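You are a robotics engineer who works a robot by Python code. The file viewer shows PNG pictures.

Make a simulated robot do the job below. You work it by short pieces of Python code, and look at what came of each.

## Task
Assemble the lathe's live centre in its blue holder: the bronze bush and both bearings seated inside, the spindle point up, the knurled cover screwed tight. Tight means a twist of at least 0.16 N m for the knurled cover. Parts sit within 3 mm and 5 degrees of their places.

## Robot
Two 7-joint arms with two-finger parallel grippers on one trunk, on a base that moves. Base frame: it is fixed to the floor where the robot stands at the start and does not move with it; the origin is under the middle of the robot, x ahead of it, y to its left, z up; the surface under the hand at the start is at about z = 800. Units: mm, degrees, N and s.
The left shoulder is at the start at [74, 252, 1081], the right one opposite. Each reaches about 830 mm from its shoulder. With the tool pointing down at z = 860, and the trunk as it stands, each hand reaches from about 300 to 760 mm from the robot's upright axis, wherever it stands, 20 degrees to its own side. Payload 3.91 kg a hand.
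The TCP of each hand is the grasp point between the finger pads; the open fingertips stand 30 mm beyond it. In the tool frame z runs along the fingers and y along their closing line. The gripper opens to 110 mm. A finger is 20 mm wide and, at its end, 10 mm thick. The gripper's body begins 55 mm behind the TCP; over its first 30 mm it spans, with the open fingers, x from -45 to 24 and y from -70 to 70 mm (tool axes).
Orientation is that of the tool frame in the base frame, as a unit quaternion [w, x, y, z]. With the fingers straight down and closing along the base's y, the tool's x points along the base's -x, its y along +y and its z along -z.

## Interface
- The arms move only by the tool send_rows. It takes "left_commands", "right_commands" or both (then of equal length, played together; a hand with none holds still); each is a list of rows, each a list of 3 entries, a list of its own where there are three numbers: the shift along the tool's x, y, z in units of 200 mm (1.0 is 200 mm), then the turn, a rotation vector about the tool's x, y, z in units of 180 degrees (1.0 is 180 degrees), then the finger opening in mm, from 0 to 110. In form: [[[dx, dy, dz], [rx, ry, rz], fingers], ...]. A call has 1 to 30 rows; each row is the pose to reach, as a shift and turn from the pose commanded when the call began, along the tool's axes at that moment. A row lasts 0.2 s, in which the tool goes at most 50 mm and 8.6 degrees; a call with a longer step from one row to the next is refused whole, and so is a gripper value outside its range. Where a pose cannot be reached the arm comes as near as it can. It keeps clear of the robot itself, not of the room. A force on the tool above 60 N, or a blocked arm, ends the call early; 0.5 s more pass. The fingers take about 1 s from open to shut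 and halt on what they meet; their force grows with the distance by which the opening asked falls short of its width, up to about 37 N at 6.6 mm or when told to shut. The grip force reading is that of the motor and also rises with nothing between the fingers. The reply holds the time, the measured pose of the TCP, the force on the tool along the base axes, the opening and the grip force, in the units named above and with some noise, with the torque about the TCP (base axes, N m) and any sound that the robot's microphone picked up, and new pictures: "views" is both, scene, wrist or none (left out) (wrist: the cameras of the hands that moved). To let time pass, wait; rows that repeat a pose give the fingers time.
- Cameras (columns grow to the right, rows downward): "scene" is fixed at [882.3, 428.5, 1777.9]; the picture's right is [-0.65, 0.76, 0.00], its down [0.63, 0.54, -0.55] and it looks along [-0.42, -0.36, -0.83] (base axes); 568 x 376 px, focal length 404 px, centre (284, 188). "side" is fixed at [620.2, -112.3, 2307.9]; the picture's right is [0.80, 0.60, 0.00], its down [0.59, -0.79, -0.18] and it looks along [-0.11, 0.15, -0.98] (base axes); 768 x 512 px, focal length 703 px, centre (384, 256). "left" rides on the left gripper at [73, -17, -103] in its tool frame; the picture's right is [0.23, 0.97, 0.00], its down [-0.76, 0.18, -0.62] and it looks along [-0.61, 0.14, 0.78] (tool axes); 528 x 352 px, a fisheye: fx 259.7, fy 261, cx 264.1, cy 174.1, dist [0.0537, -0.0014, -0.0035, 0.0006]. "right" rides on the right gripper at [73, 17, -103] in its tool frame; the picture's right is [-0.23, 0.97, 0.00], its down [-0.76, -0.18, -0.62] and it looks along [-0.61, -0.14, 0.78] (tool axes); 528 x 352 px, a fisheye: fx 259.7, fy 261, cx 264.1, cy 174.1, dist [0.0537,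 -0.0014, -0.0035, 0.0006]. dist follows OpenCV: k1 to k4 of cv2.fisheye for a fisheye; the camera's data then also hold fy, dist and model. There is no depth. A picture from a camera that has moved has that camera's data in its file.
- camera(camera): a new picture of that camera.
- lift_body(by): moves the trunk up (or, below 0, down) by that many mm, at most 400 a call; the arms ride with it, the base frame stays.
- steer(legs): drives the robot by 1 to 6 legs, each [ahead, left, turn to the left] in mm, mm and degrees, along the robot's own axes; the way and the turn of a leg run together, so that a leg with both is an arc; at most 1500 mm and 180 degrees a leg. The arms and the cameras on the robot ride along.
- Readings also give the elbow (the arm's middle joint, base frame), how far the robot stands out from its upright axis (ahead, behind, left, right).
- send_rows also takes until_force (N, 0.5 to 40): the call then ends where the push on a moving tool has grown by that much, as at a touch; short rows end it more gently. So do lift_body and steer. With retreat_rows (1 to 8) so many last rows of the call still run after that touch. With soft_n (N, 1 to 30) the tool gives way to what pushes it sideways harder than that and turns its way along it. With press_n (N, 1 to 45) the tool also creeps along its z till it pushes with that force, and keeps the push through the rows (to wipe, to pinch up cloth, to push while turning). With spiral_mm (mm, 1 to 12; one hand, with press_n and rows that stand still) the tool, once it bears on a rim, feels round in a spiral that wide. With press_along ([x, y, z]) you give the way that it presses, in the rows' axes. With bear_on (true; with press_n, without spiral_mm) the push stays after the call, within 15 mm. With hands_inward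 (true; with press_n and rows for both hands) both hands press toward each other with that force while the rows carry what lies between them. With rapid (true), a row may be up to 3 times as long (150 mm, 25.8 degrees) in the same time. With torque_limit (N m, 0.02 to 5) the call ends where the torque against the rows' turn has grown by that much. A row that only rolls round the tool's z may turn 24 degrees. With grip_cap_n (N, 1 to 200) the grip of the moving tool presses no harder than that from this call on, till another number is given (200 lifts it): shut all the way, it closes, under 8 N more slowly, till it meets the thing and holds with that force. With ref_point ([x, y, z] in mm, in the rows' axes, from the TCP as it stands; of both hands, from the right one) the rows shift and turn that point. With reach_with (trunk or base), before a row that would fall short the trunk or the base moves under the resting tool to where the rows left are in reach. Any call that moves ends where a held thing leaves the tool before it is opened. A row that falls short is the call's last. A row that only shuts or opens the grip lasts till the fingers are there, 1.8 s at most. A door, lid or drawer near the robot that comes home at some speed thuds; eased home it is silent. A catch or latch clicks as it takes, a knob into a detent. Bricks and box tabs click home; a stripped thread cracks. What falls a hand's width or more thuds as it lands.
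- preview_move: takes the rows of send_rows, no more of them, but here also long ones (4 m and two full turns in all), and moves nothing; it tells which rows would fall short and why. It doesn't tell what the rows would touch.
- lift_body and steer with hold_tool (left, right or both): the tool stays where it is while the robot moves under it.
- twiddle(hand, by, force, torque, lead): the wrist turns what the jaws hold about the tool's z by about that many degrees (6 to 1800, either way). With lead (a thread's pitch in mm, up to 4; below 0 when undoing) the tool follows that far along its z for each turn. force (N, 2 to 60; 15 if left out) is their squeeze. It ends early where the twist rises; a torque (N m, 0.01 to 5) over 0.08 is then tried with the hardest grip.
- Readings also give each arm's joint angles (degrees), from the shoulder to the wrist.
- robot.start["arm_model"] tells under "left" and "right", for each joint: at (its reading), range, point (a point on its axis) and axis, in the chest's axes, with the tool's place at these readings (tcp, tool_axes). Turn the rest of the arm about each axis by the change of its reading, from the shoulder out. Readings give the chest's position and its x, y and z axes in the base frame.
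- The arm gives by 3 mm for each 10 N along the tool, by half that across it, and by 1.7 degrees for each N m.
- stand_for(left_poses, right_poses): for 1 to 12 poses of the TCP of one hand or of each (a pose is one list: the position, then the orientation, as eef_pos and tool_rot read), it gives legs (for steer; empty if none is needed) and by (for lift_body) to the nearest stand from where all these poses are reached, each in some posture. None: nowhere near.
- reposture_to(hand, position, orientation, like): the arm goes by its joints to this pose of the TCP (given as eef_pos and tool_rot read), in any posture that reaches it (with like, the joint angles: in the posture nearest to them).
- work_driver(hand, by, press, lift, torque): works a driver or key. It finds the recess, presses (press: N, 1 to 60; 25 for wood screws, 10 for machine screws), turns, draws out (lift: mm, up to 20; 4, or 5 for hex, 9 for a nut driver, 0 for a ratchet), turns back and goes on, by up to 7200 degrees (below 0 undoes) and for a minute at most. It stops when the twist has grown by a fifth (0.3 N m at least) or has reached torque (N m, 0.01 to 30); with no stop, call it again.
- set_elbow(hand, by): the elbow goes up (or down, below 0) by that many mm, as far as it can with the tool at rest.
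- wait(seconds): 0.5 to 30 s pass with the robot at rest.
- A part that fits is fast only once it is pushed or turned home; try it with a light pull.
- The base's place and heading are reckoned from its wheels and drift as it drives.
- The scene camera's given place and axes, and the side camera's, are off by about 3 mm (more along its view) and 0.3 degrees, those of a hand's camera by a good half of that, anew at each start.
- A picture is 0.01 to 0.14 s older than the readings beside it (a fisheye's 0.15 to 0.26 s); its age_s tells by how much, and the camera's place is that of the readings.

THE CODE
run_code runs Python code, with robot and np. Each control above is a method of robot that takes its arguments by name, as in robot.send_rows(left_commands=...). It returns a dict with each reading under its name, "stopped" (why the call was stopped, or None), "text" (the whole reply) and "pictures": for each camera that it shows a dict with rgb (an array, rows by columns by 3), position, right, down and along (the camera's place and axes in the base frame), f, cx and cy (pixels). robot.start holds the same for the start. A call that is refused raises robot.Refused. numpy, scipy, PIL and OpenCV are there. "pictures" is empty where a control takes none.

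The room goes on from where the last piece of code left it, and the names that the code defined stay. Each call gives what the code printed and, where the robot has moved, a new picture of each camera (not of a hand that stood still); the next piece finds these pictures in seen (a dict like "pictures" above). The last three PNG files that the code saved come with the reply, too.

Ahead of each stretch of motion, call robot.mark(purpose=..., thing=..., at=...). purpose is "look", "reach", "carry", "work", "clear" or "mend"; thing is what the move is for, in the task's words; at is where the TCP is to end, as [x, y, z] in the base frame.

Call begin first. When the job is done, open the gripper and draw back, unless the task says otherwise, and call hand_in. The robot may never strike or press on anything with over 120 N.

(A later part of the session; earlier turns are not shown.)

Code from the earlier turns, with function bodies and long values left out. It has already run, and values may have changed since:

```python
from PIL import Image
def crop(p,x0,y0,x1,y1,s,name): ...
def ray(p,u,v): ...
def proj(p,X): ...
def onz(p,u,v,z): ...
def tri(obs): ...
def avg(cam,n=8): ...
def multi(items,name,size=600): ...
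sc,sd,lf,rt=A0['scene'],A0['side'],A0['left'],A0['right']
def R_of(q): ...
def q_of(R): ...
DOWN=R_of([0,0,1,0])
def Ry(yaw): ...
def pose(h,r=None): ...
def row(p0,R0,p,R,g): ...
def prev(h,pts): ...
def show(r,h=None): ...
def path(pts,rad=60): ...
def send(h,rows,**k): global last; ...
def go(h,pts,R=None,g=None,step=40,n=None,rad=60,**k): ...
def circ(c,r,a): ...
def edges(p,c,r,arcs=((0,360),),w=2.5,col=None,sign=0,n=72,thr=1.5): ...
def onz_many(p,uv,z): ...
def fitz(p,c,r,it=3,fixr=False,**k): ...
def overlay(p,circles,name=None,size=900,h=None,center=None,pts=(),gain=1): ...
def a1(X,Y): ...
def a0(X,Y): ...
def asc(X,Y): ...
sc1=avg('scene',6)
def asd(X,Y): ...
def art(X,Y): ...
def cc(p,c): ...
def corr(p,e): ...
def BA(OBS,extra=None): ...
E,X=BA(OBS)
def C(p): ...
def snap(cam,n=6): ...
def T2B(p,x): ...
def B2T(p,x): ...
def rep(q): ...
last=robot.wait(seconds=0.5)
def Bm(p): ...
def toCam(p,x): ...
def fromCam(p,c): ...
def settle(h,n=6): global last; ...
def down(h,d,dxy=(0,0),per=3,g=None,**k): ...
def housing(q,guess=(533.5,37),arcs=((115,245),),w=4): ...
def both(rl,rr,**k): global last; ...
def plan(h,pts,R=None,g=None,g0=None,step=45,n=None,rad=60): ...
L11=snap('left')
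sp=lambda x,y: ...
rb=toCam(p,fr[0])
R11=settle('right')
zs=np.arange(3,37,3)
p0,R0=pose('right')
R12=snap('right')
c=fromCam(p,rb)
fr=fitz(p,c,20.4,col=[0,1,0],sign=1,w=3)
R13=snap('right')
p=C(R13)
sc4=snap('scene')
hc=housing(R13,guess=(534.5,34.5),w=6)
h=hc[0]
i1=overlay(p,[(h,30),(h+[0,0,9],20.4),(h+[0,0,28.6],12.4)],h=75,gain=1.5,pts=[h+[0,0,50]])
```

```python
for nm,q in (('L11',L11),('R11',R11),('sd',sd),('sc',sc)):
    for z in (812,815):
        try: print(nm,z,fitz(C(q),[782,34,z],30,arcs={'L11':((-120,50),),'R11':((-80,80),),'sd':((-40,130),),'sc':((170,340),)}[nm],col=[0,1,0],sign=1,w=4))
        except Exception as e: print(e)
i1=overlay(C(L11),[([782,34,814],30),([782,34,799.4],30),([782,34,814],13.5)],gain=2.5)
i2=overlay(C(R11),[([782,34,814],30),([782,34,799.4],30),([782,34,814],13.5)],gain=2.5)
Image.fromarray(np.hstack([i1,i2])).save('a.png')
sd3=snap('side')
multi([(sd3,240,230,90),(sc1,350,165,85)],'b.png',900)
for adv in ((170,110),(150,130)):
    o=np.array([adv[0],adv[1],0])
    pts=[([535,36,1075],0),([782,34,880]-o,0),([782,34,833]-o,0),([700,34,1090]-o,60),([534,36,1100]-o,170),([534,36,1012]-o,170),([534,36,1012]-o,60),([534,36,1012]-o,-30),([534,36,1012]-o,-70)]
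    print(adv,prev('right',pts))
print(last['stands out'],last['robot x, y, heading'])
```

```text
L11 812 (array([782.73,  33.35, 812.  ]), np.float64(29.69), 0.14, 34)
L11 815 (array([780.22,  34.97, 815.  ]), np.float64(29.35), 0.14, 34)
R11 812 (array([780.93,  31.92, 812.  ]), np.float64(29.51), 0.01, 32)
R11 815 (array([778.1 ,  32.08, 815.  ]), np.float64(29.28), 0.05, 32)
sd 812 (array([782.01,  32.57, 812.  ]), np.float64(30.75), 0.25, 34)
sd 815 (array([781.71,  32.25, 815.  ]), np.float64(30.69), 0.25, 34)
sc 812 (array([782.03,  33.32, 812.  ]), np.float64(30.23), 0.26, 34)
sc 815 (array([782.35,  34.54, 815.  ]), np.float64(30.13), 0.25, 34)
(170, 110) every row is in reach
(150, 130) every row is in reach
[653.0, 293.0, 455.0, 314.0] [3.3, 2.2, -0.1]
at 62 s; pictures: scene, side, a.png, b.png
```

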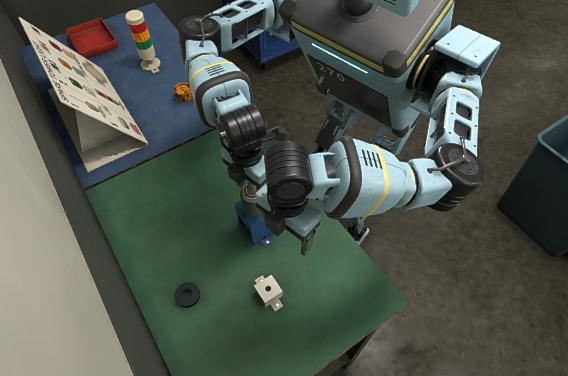

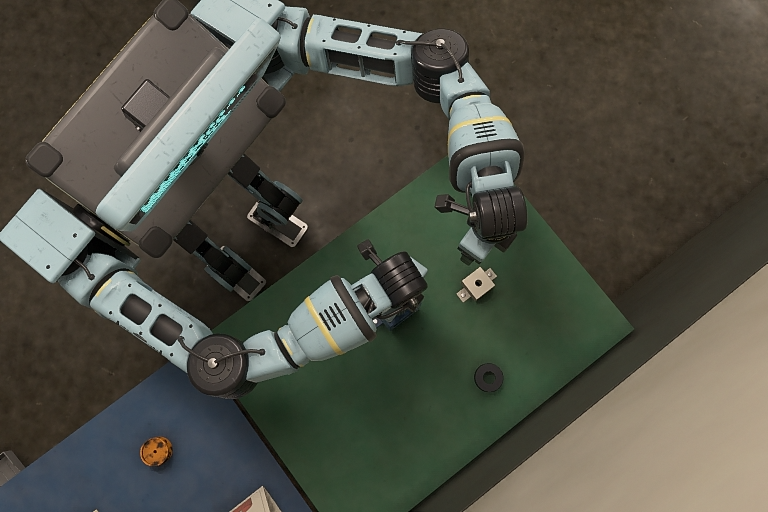

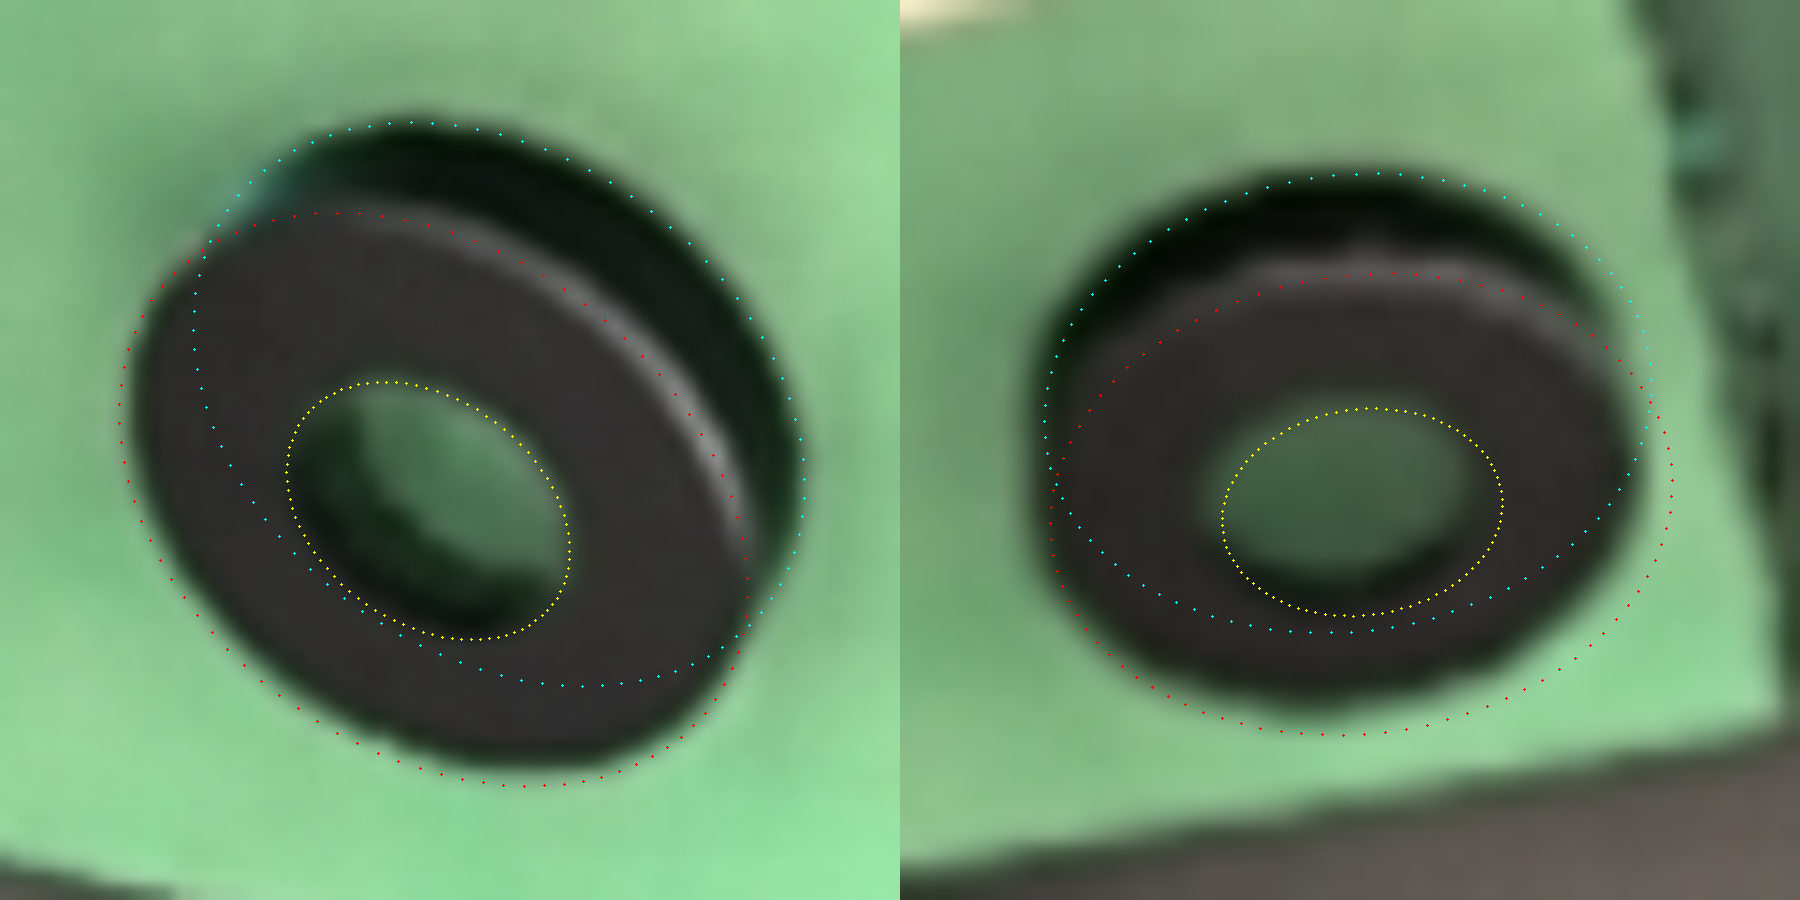

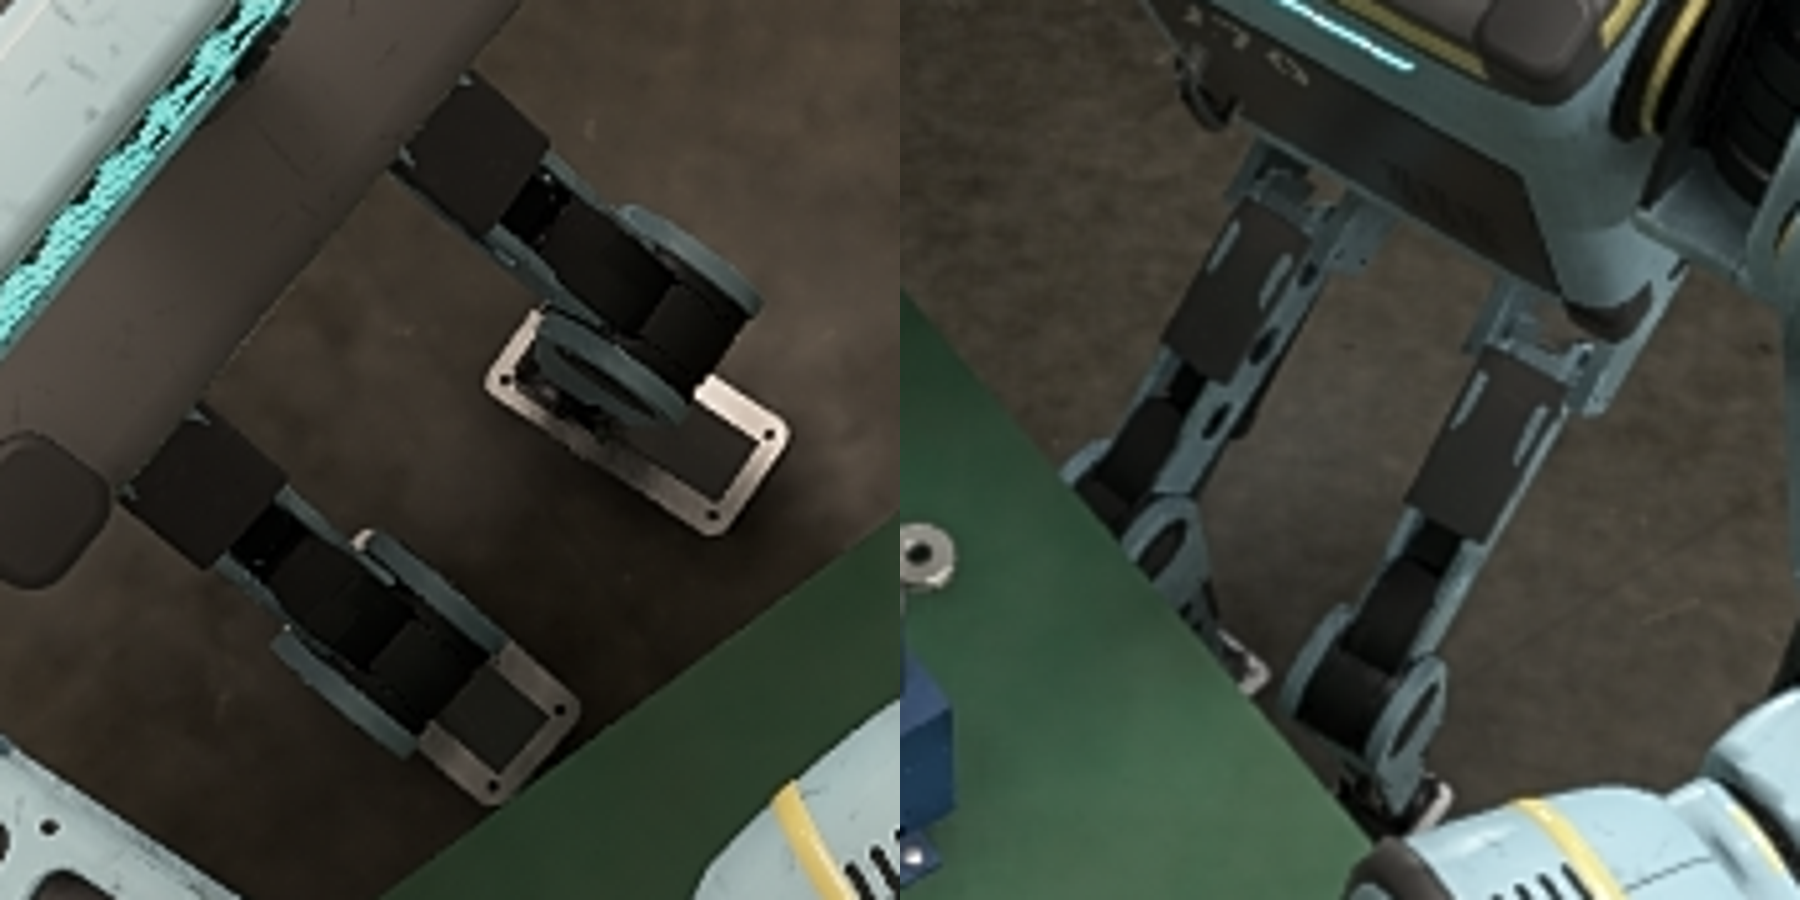

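```python
robot.mark(purpose='reach',thing='knurled cover',at=[782,34,835])
p0,R0=pose('right')
go('right',[p0+[0,0,75],[618,-84,1030]],DOWN,80,rad=28,n=11)
r=robot.steer(legs=[[160,120,0]]); last=r; show(r); print(r['robot x, y, heading'],r['right_elbow'])
R14=snap('right'); p=C(R14)
print(fitz(p,[782,33,814.5],13.5,col=[0,1,0],sign=-1,w=5,arcs=((60,300),)),fitz(p,[782,33,799.4],30,col=[0,1,0],sign=1,w=7,arcs=((100,260),)))
overlay(p,[([782,33,814.5],30),([782,33,799.4],30),([782,33,814.5],13.5)],'a.png',gain=2,h=45);
```

```text
t 64.8 stopped: None
right [618.7, -84.9, 1031.8] rot [-0.34  0.    0.23] F [-0.4, -0.3, 0.1] T [-0.03, -0.01, 0.0] w 80.2 gf 0.2 q [126.4, 11.7, -89.3, 59.4, 96.1, -96.9, 47.9]
  | right joints allow a turn about the tool's z of: [120.0, -220.0]
  | chest position: [47.1, 0.4, 1138.9]
t 66.8 stopped: None
left [762.6, 320.5, 1089.0] rot [ 0.34  0.11 -0.11] F [1.2, 1.0, 0.0] T [-0.02, 0.01, 0.01] w 80.1 gf 0.1 q [125.8, 27.5, -76.8, 70.3, -88.8, 108.7, -136.0]
right [780.2, 36.1, 1031.3] rot [-0.23  0.    0.  ] F [0.7, 0.0, -0.7] T [0.0, 0.0, 0.02] w 80.2 gf 0.1 q [126.4, 11.7, -89.3, 59.4, 96.1, -96.9, 47.9]
  | chest position: [208.9, 122.3, 1138.8]
[159.4, 120.5, -0.1] [554.1, -167.6, 1182.4]
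(array([787.32,  32.99, 814.5 ]), np.float64(10.05), 0.83, 36) (array([782.06,  33.74, 799.4 ]), np.float64(30.28), 0.14, 32)
at 67 s; pictures: scene, right, left, side, a.png
```

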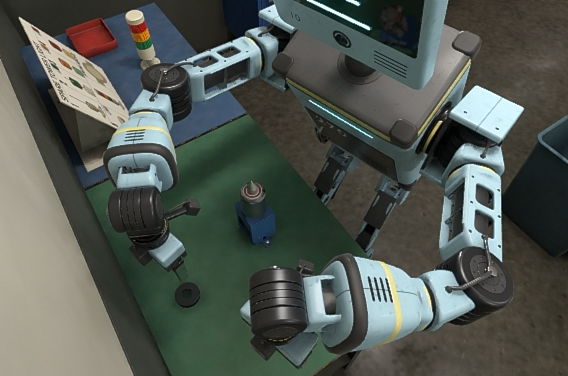

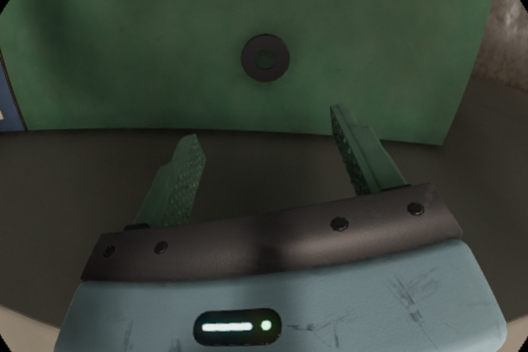

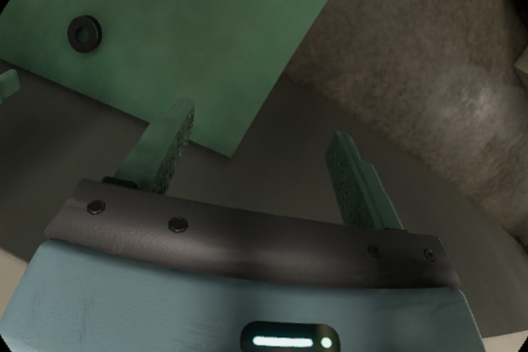

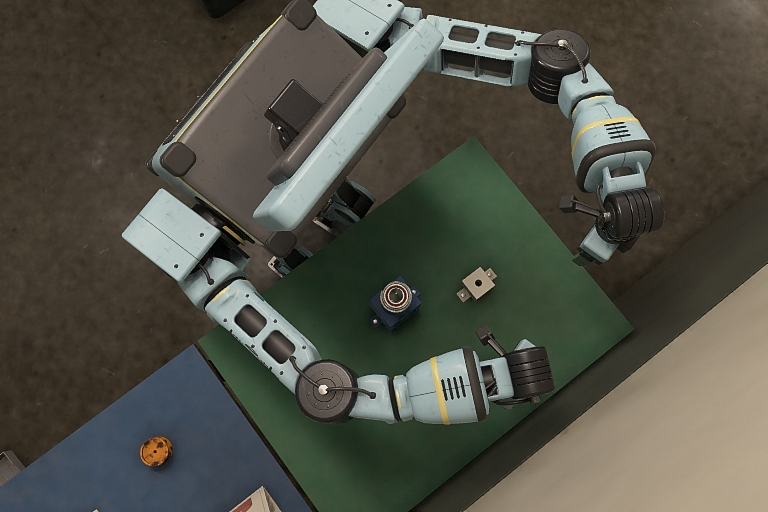

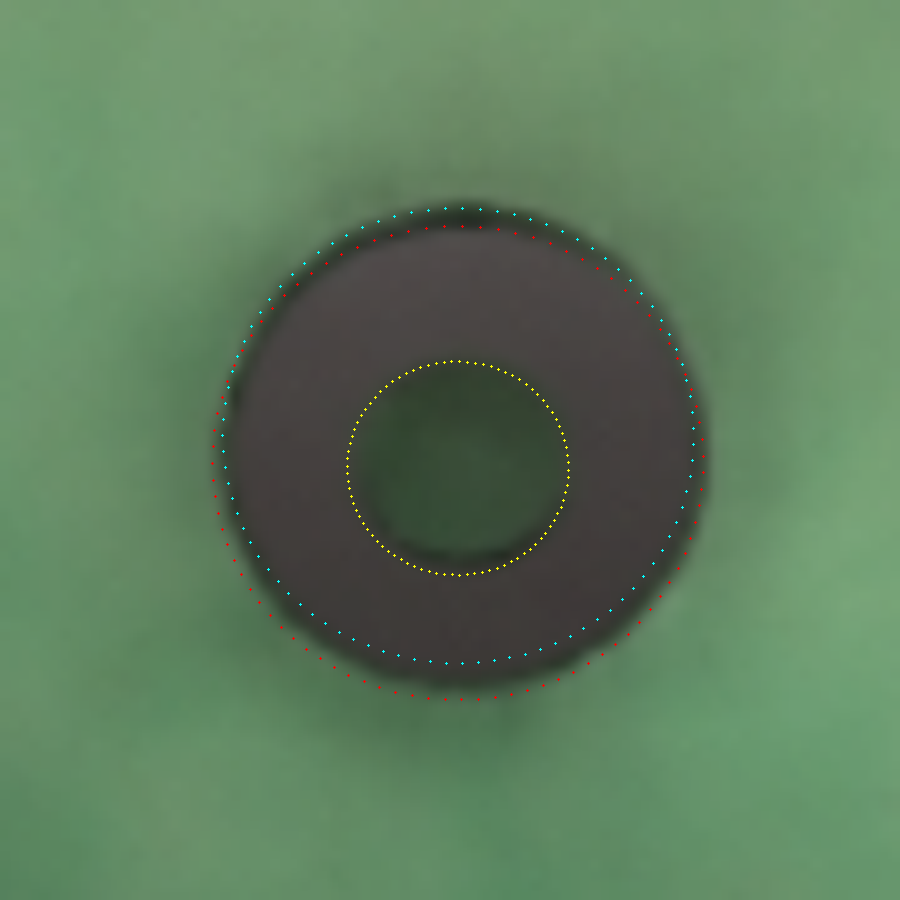

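```python
r=go('right',[[781.5,34.8,835]],DOWN,73,n=10); print(r['right_elbow'])
R15=snap('right'); p=C(R15); print(B2T(R15,R15['position']))
fc=fitz(p,[782,33.5,814],29.5,col=[-.5,1,-.5],sign=1,w=6,arcs=((-60,60),),thr=.5); print(fc,B2T(R15,fc[0]))
fb=fitz(p,[782,33.5,799.4],30,col=[0,1,0],sign=1,w=6,arcs=((120,240),),thr=.5); print(fb,B2T(R15,fb[0]))
c=fb[0]
overlay(p,[([*c[:2],814],30),(c,30),([*c[:2],814],13.5)],'a.png',gain=2.5,h=75);
```

```text
t 69.2 stopped: None
right [780.0, 34.5, 834.1] rot [ 0.    0.   -0.11] F [0.0, -0.3, -0.6] T [-0.01, -0.02, -0.02] w 74.2 gf 0.1 q [109.1, 11.2, -95.1, 58.1, 86.5, -80.1, 47.4]
  | right joints allow a turn about the tool's z of: [120.0, -220.0]
  | chest position: [208.7, 122.1, 1138.7]
[553.3, -169.8, 1081.1]
[  71.93   16.76 -102.2 ]
(array([780.34,  32.24, 814.  ]), np.float64(29.16), 0.09, 24) [-0.34 -2.26 20.1 ]
(array([780.83,  32.26, 799.4 ]), np.float64(29.46), 0.06, 24) [-0.83 -2.24 34.7 ]
at 69 s; pictures: scene, right, side, a.png
```

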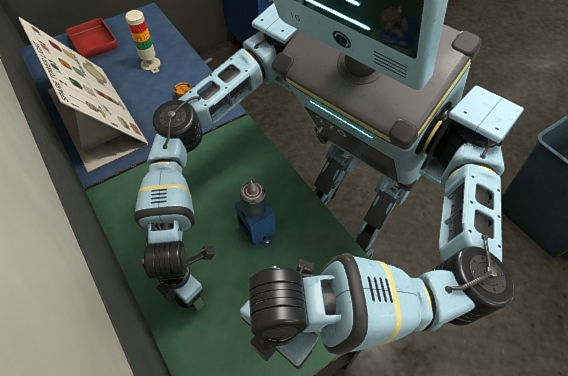

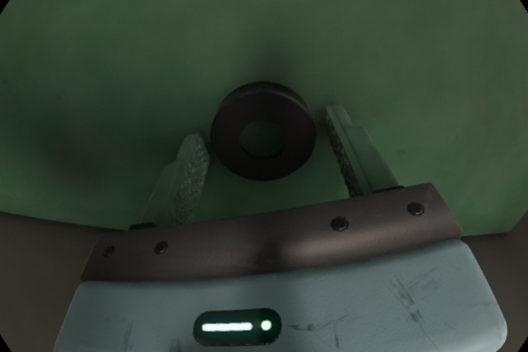

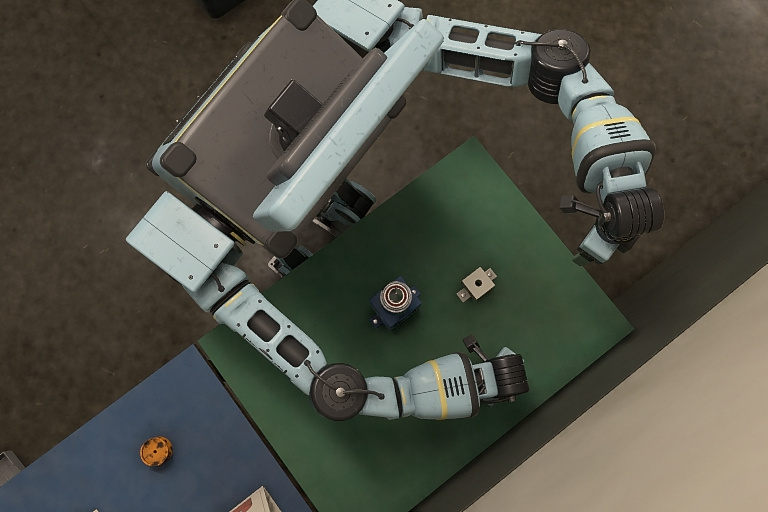

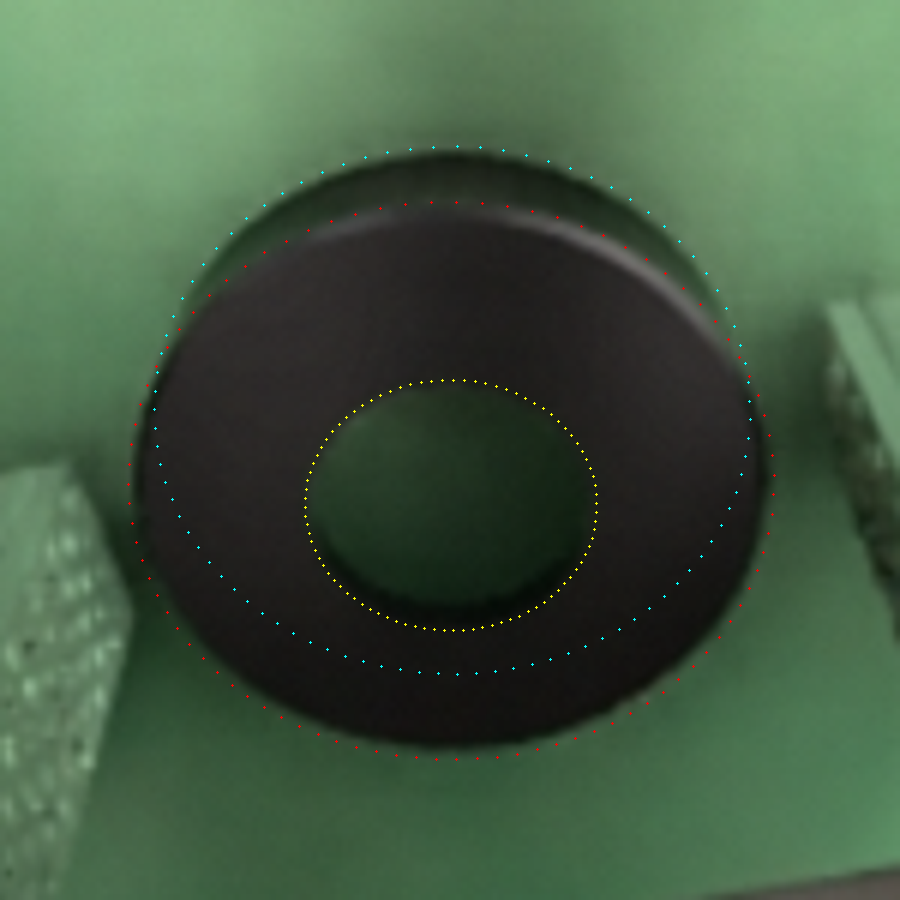

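```python
p0,R0=pose('right')
send('right',[row(p0,R0,p0+[0.4,-0.3,-0.5],R0,0)],grip_cap_n=200)
R16=snap('right'); p=C(R16); print(B2T(R16,R16['position']))
fc=fitz(p,[781,33,813.5],29.5,col=[-.5,1,-.5],sign=1,w=6,arcs=((-55,55),),thr=.5); print(fc,B2T(R16,fc[0]))
fb=fitz(p,[781,33,799.4],30,col=[0,1,0],sign=1,w=6,arcs=((120,240),),thr=.5); print(fb,B2T(R16,fb[0]))
fh=fitz(p,[781,33,813.5],13.3,col=[0,1,0],sign=-1,w=5,arcs=((70,290),),thr=.5); print(fh,B2T(R16,fh[0]))
cb=toCam(p,fb[0]); ct=toCam(p,[*fb[0][:2],813.5])
c=fb[0]
overlay(p,[([*c[:2],813.5],30),(c,30),([*c[:2],813.5],13.5)],'a.png',gain=2.5,h=75);
for yaw in (175,):
    rows=plan('right',[[778,35,930],[640,36,1095],[534.7,35.7,1092],[534.7,35.7,1055]],Ry(yaw),rad=70,n=30)
    print(robot.preview_move(right_commands=rows)['text'])
print(prev('right',[([778,35,930],0),([640,36,1095],90),([534.7,35.7,1092],175),([534.7,35.7,1020],200),([534.7,35.7,1015],100),([534.7,35.7,1012],0),([534.7,35.7,1010],-70)]))
print(prev('right',[([778,35,930],0),([640,36,1095],0),([534.7,35.7,1010],-85)]))
print(prev('right',[([778,35,930],0),([640,36,1095],90),([534.7,35.7,1092],175),([534.7,35.7,1020],250)]))
```

```text
t 70.3 stopped: None
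right [781.9, 33.3, 833.8] rot [-0.11 -0.   -0.11] F [0.4, 0.8, 0.0] T [-0.05, -0.04, 0.02] w 58.8 gf 37.1 q [109.1, 11.2, -95.1, 58.0, 86.4, -80.1, 47.3]
  | right joints allow a turn about the tool's z of: [120.0, -220.0]
  | chest position: [208.8, 122.1, 1138.7]
[  73.33   16.35 -102.43]
(array([781.29,  30.82, 813.5 ]), np.float64(29.13), 0.06, 22) [ 0.61 -2.44 20.3 ]
(array([781.17,  30.76, 799.4 ]), np.float64(29.43), 0.07, 24) [ 0.73 -2.48 34.41]
(array([781.27,  30.71, 813.5 ]), np.float64(12.89), 0.16, 44) [ 0.63 -2.55 20.31]
every row is in reach
right hand would fall short: row 4, 5 (row 4: joint 1, 7 at its end (1 is at the shoulder); short by 13.0 mm and 61.0 degrees; another posture of the arm reaches the last pose; with reach_with the robot looks for a place from which the rows are in reach)
every row is in reach
right hand would fall short: row 4 (row 4: joint 1, 7 at its end (1 is at the shoulder); short by 3.0 mm and 10.0 degrees; another posture of the arm reaches the last pose; with reach_with the robot looks for a place from which the rows are in reach)
at 70 s; pictures: scene, right, side, a.png
```

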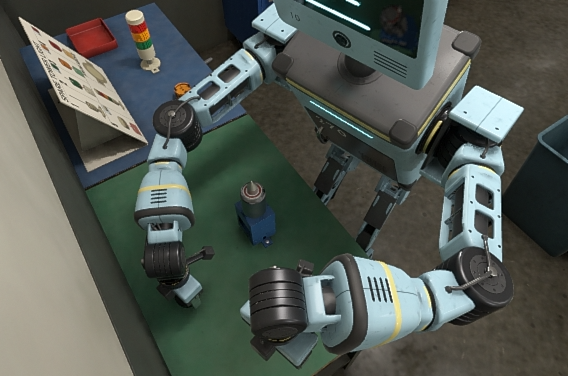

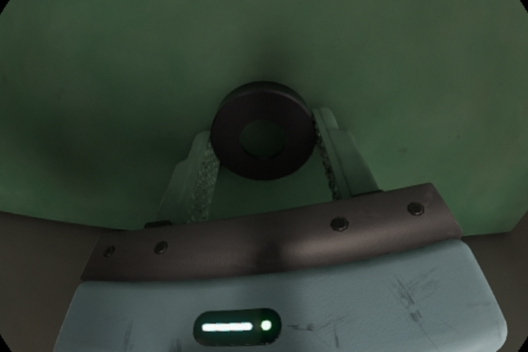

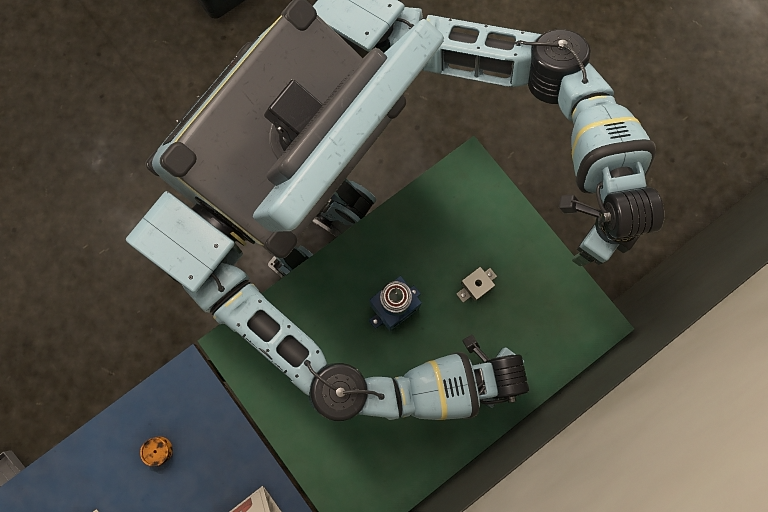

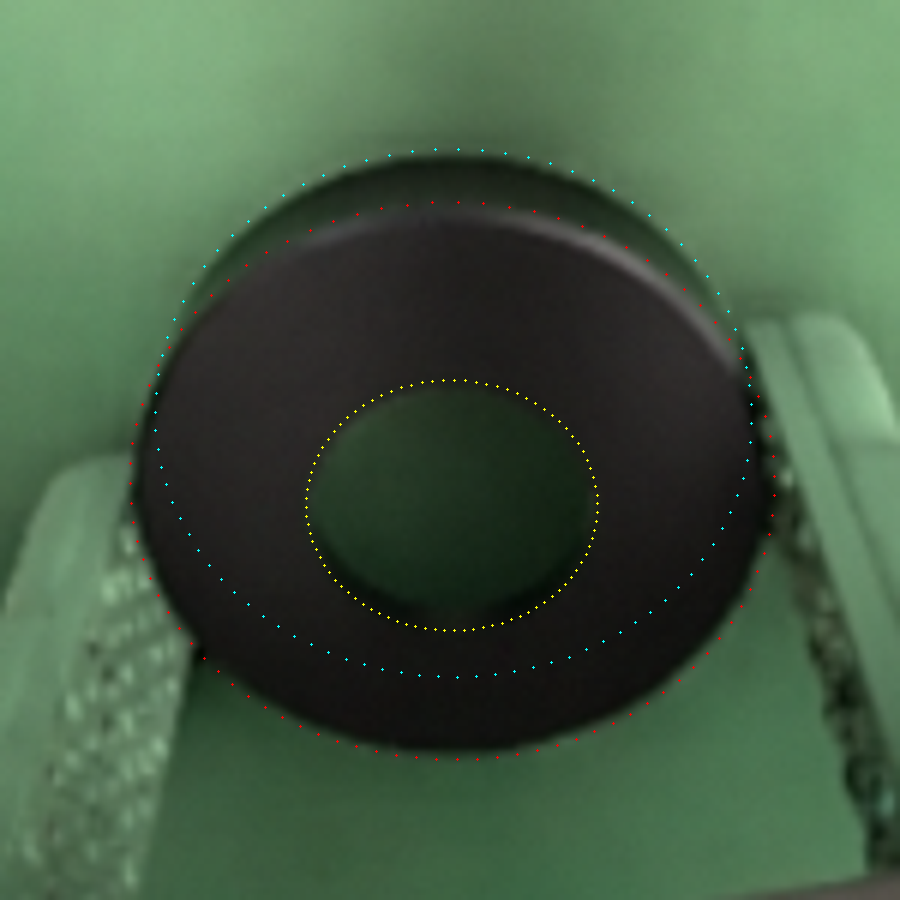

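```python
robot.mark(purpose='carry',thing='knurled cover',at=[534.7,35.7,1018])
n=27
rows=plan('right',[[778,34,930],[640,36,1095],[534.7,35.5,1095],[534.7,35.5,1050]],DOWN,rad=70,n=n)
v=np.minimum(1,np.minimum(np.arange(1,n+1)/5,(n-np.arange(1,n+1))/5)); yaw=175*np.cumsum(v)/v.sum(); print(np.diff(yaw).max())
p0,R0=pose('right')
for x,a in zip(rows,yaw): x[1]=row(p0,R0,p0,Ry(a),0)[1]
send('right',rows)
R17=settle('right'); p=C(R17); sc4=snap('scene'); print(B2T(R17,R17['position']))
hc=housing(R17,guess=(534.5,36.5),w=7,arcs=((-70,60),)); print('housing',hc); h=hc[0]
b=fromCam(p,cb); t=fromCam(p,ct); print('cover',b,t)
i1=overlay(p,[(h,30),(b,29.5),(t,29.2),(t,13),(h+[0,0,28.6],12.4)],h=80,gain=1.8,pts=[h+[0,0,50]])
multi([(sc4,253,185,30)],'b.png',900)
Image.fromarray(np.hstack([i1,np.array(Image.open('b.png'))])).save('b.png')
```

```text
7.9545454545454675
t 76.0 stopped: None
right [532.6, 35.3, 1051.1] rot [  0.     0.   175.07] F [0.5, 0.4, -1.6] T [-0.06, 0.0, 0.03] w 58.8 gf 37.0 q [126.9, 29.2, -78.8, 121.3, 105.3, -98.9, -81.1]
  | right joints allow a turn about the tool's z of: [270.0, -90.0]
  | chest position: [209.1, 122.0, 1139.4]
settled [532.6, 35.2, 1050.8] [  0.     0.   175.07] [-0.14, -0.13, -1.16] 58.8 []
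[  72.58   16.42 -102.7 ]
housing (array([ 534.86,   35.55, 1011.72]), np.float64(37.61), 0.45, 12)
cover [ 533.29   37.79 1016.44] [ 533.25   37.83 1030.54]
at 77 s; pictures: scene, right, side, b.png
```

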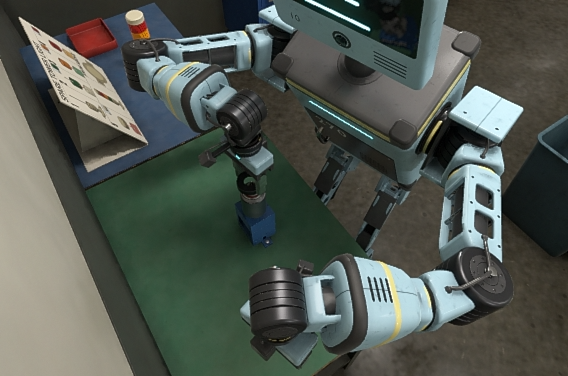

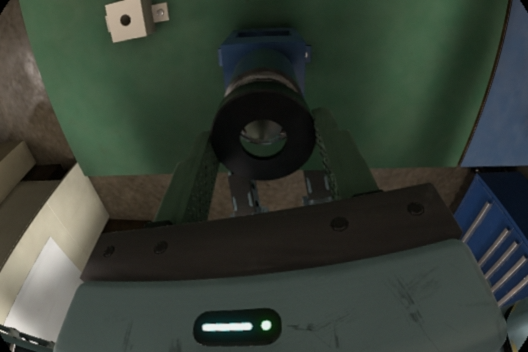

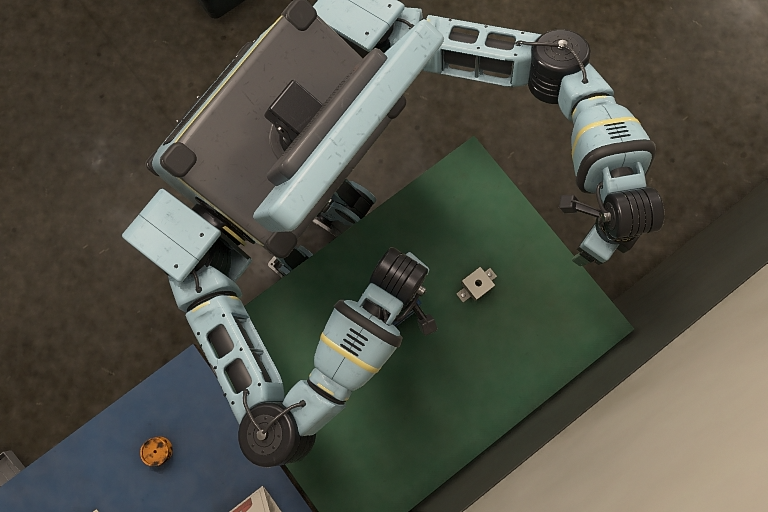

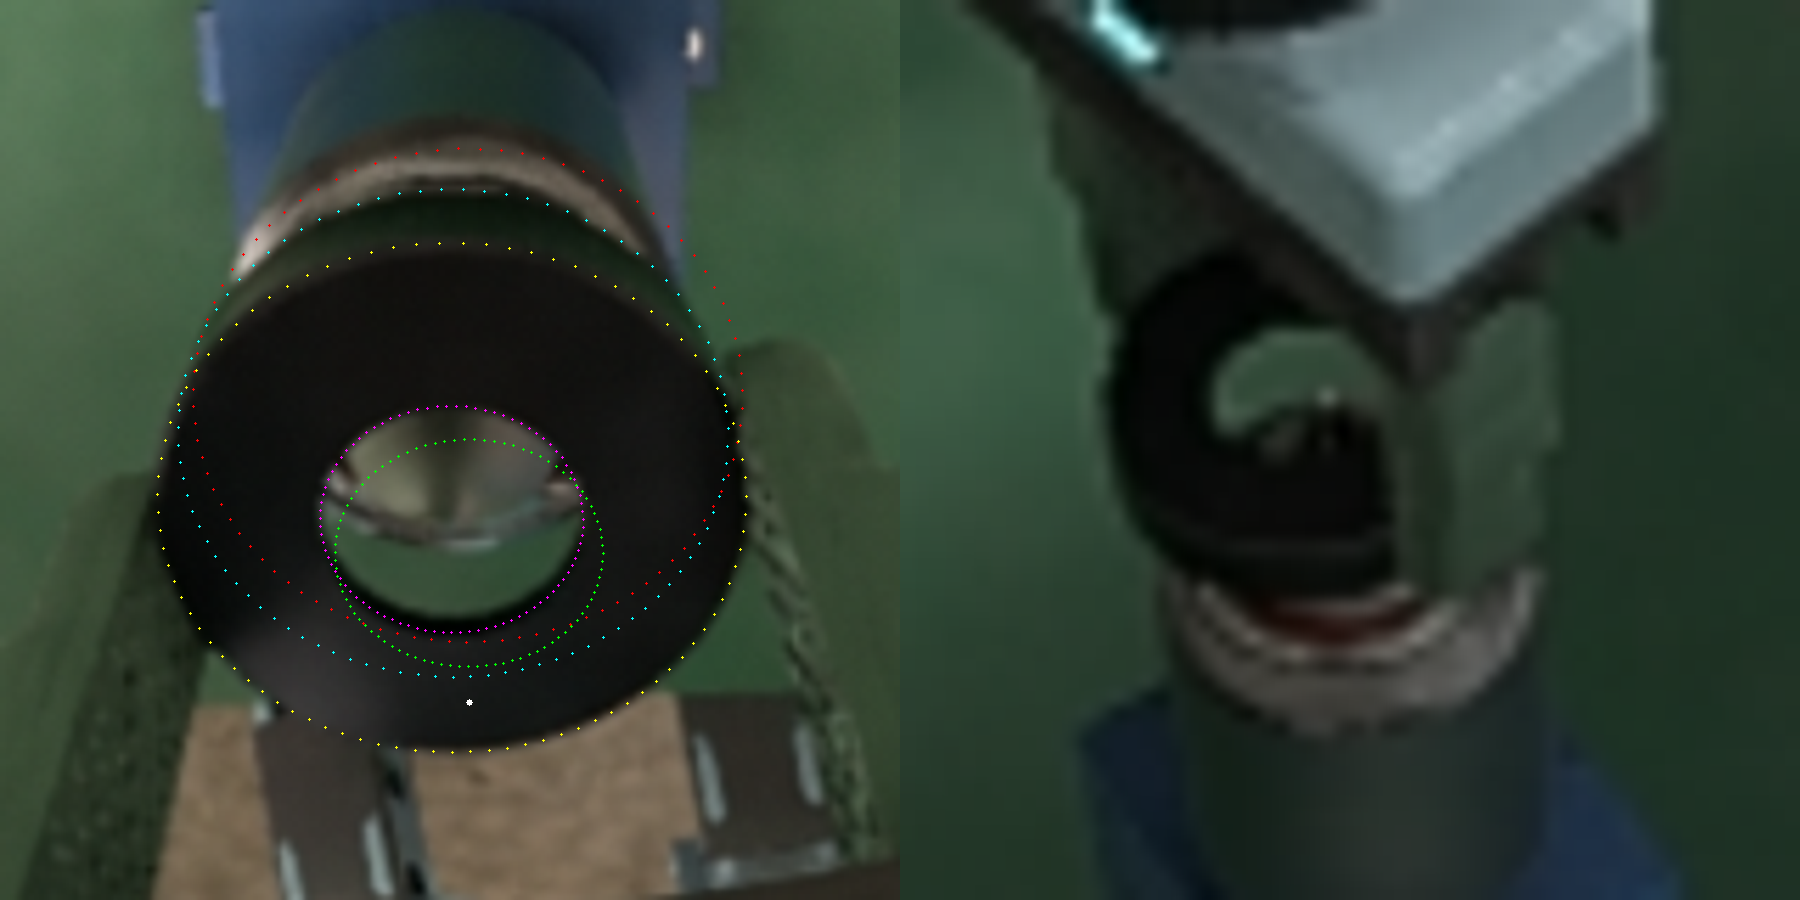

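```python
R17=snap('right',12); p=C(R17)
def housing2(p,g,arcs):
    a=fitz(p,[*g,975],30,arcs=arcs,col=[1,-1,0],sign=-1,w=4,thr=.5)
    b=fitz(p,[*g,975],29.95,arcs=arcs,col=[1,-1,0],sign=-1,w=4,thr=.5,fixr=True)
    print(a,b); return b[0]
h=housing2(p,(534,37.5),((-65,50),))
i1=overlay(p,[(h,30),(h+[0,0,11.7],26.3),(h+[0,0,28],12.4),(h+[0,0,-71],30)],h=60,gain=2.2,pts=[h+[0,0,49.5]])
print('tip',onz(p,263.5,137,1025))
i2=overlay(C(sc4),[(b+[X['hous'][0]-h[0],X['hous'][1]-h[1],0],29.5),(t+[X['hous'][0]-h[0],X['hous'][1]-h[1],0],29.2),(t+[X['hous'][0]-h[0],X['hous'][1]-h[1],0],13),([*X['hous'][:2],975],30)],gain=2)
Image.fromarray(np.hstack([i1,i2])).save('b.png')
```

```text
(array([528.68,  39.49, 975.  ]), np.float64(30.4), 0.13, 23) (array([529.18,  39.32, 975.  ]), 29.95, 0.08, 23)
tip [ 532.14   38.13 1025.  ]
at 77 s; pictures: b.png
```

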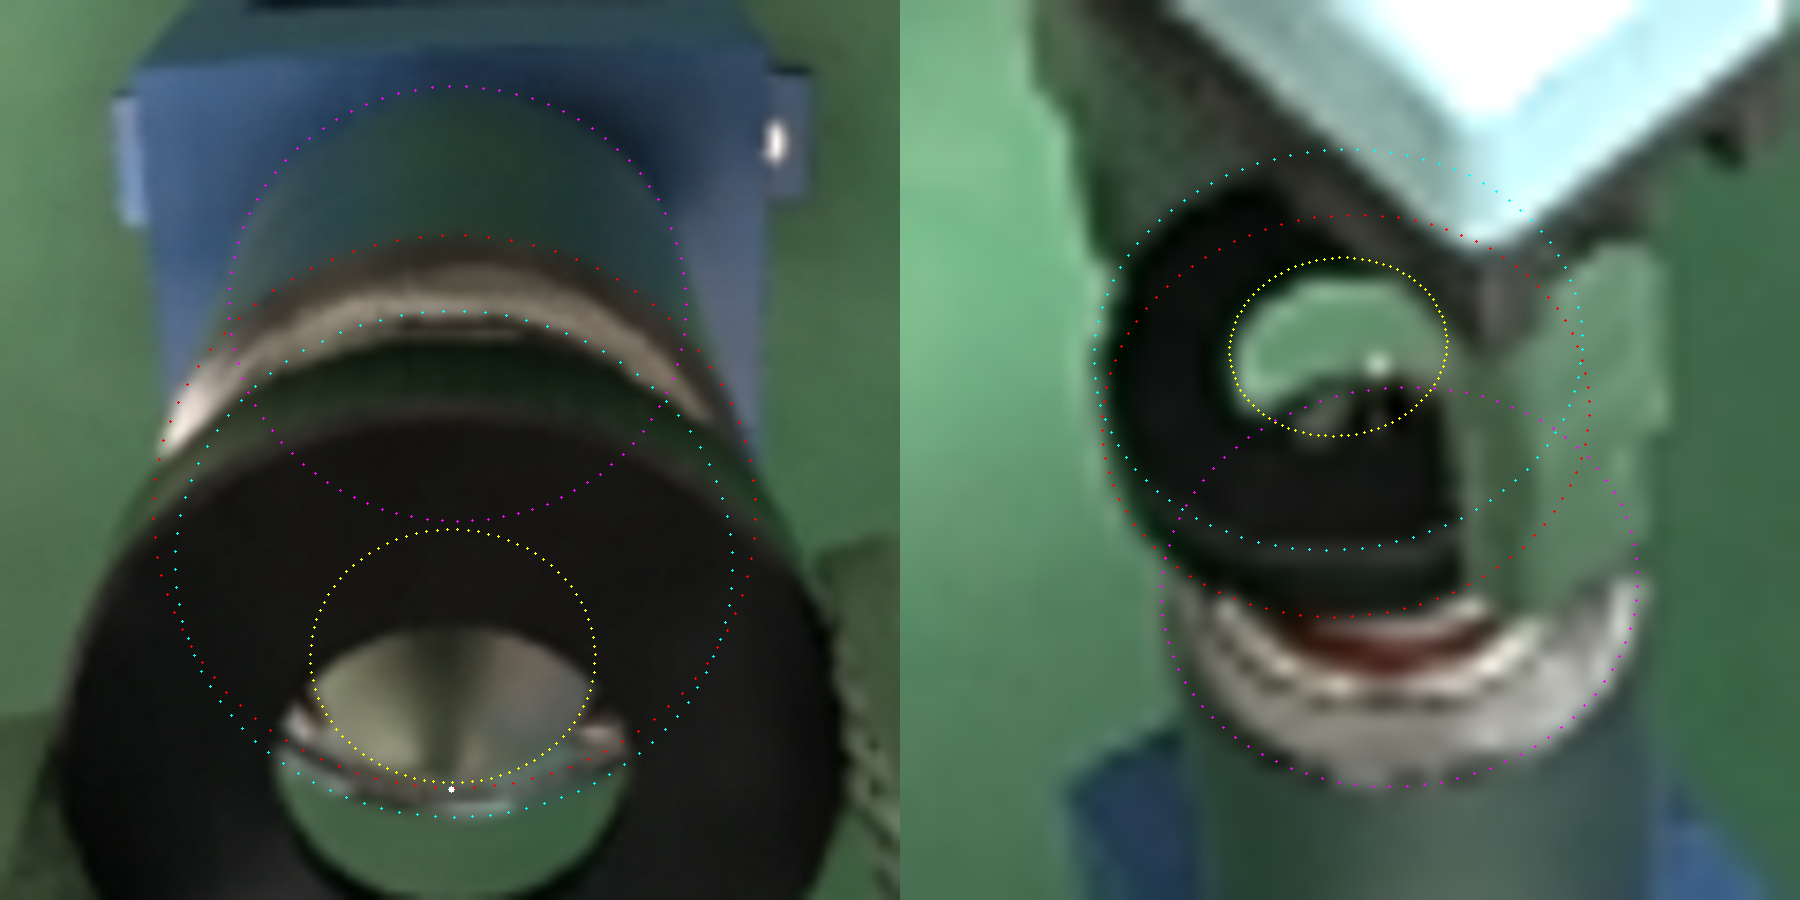

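```python
robot.mark(purpose='carry',thing='knurled cover',at=[528.5,36.7,1013])
p0,R0=pose('right')
zs=np.arange(3,46,3.5)
r=send('right',[row(p0,R0,p0+np.array([-4.1*min(1,z/10),1.5*min(1,z/10),-z]),R0,0) for z in zs],until_force=6)
R18=snap('right',12); p=C(R18); sc4=snap('scene'); print(B2T(R18,R18['position']))
b=fromCam(p,cb); t=fromCam(p,ct); print('cover',b,t)
fbase=fitz(p,[*h[:2],904],29.95,arcs=((-60,45),),col=[0,-.5,1],sign=1,w=4,thr=.5,fixr=True); print('housing foot',fbase,fitz(C(R17),[*h[:2],904],29.95,arcs=((-60,45),),col=[0,-.5,1],sign=1,w=4,thr=.5,fixr=True))
i1=overlay(p,[(h,30),(b,29.5),(t,29.2),(t,13),(h+[0,0,28],12.4)],h=80,gain=2,pts=[h+[0,0,49.5]])
multi([(sc4,253,190,30)],'b.png',900)
Image.fromarray(np.hstack([i1,np.array(Image.open('b.png'))])).save('b.png')
```

```text
t 79.4 stopped: stopped in row 12 (right hand): the force on the tool changed by as much as was asked; the commanded pose now lies on the row's line, as far along as the tool got
right [529.5, 36.8, 1015.5] rot [  0.     0.   175.07] F [0.5, -0.2, 1.0] T [-0.09, -0.09, -0.01] w 58.8 gf 37.4 q [123.7, 29.6, -82.1, 123.8, 100.7, -95.9, -80.0]
  | right joints allow a turn about the tool's z of: [270.0, -90.0]
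  | chest position: [207.8, 122.0, 1139.9]
  | stopped in row 12 (right hand): the force on the tool changed by as much as was asked; the commanded pose now lies on the row's line, as far along as the tool got
[  71.84   17.19 -104.  ]
cover [529.56  38.63 982.34] [529.5   38.68 996.44]
housing foot (array([528.49,  37.57, 904.  ]), 29.95, 0.45, 21) (array([528.99,  37.89, 904.  ]), 29.95, 0.69, 21)
at 79 s; pictures: scene, right, side, b.png
```

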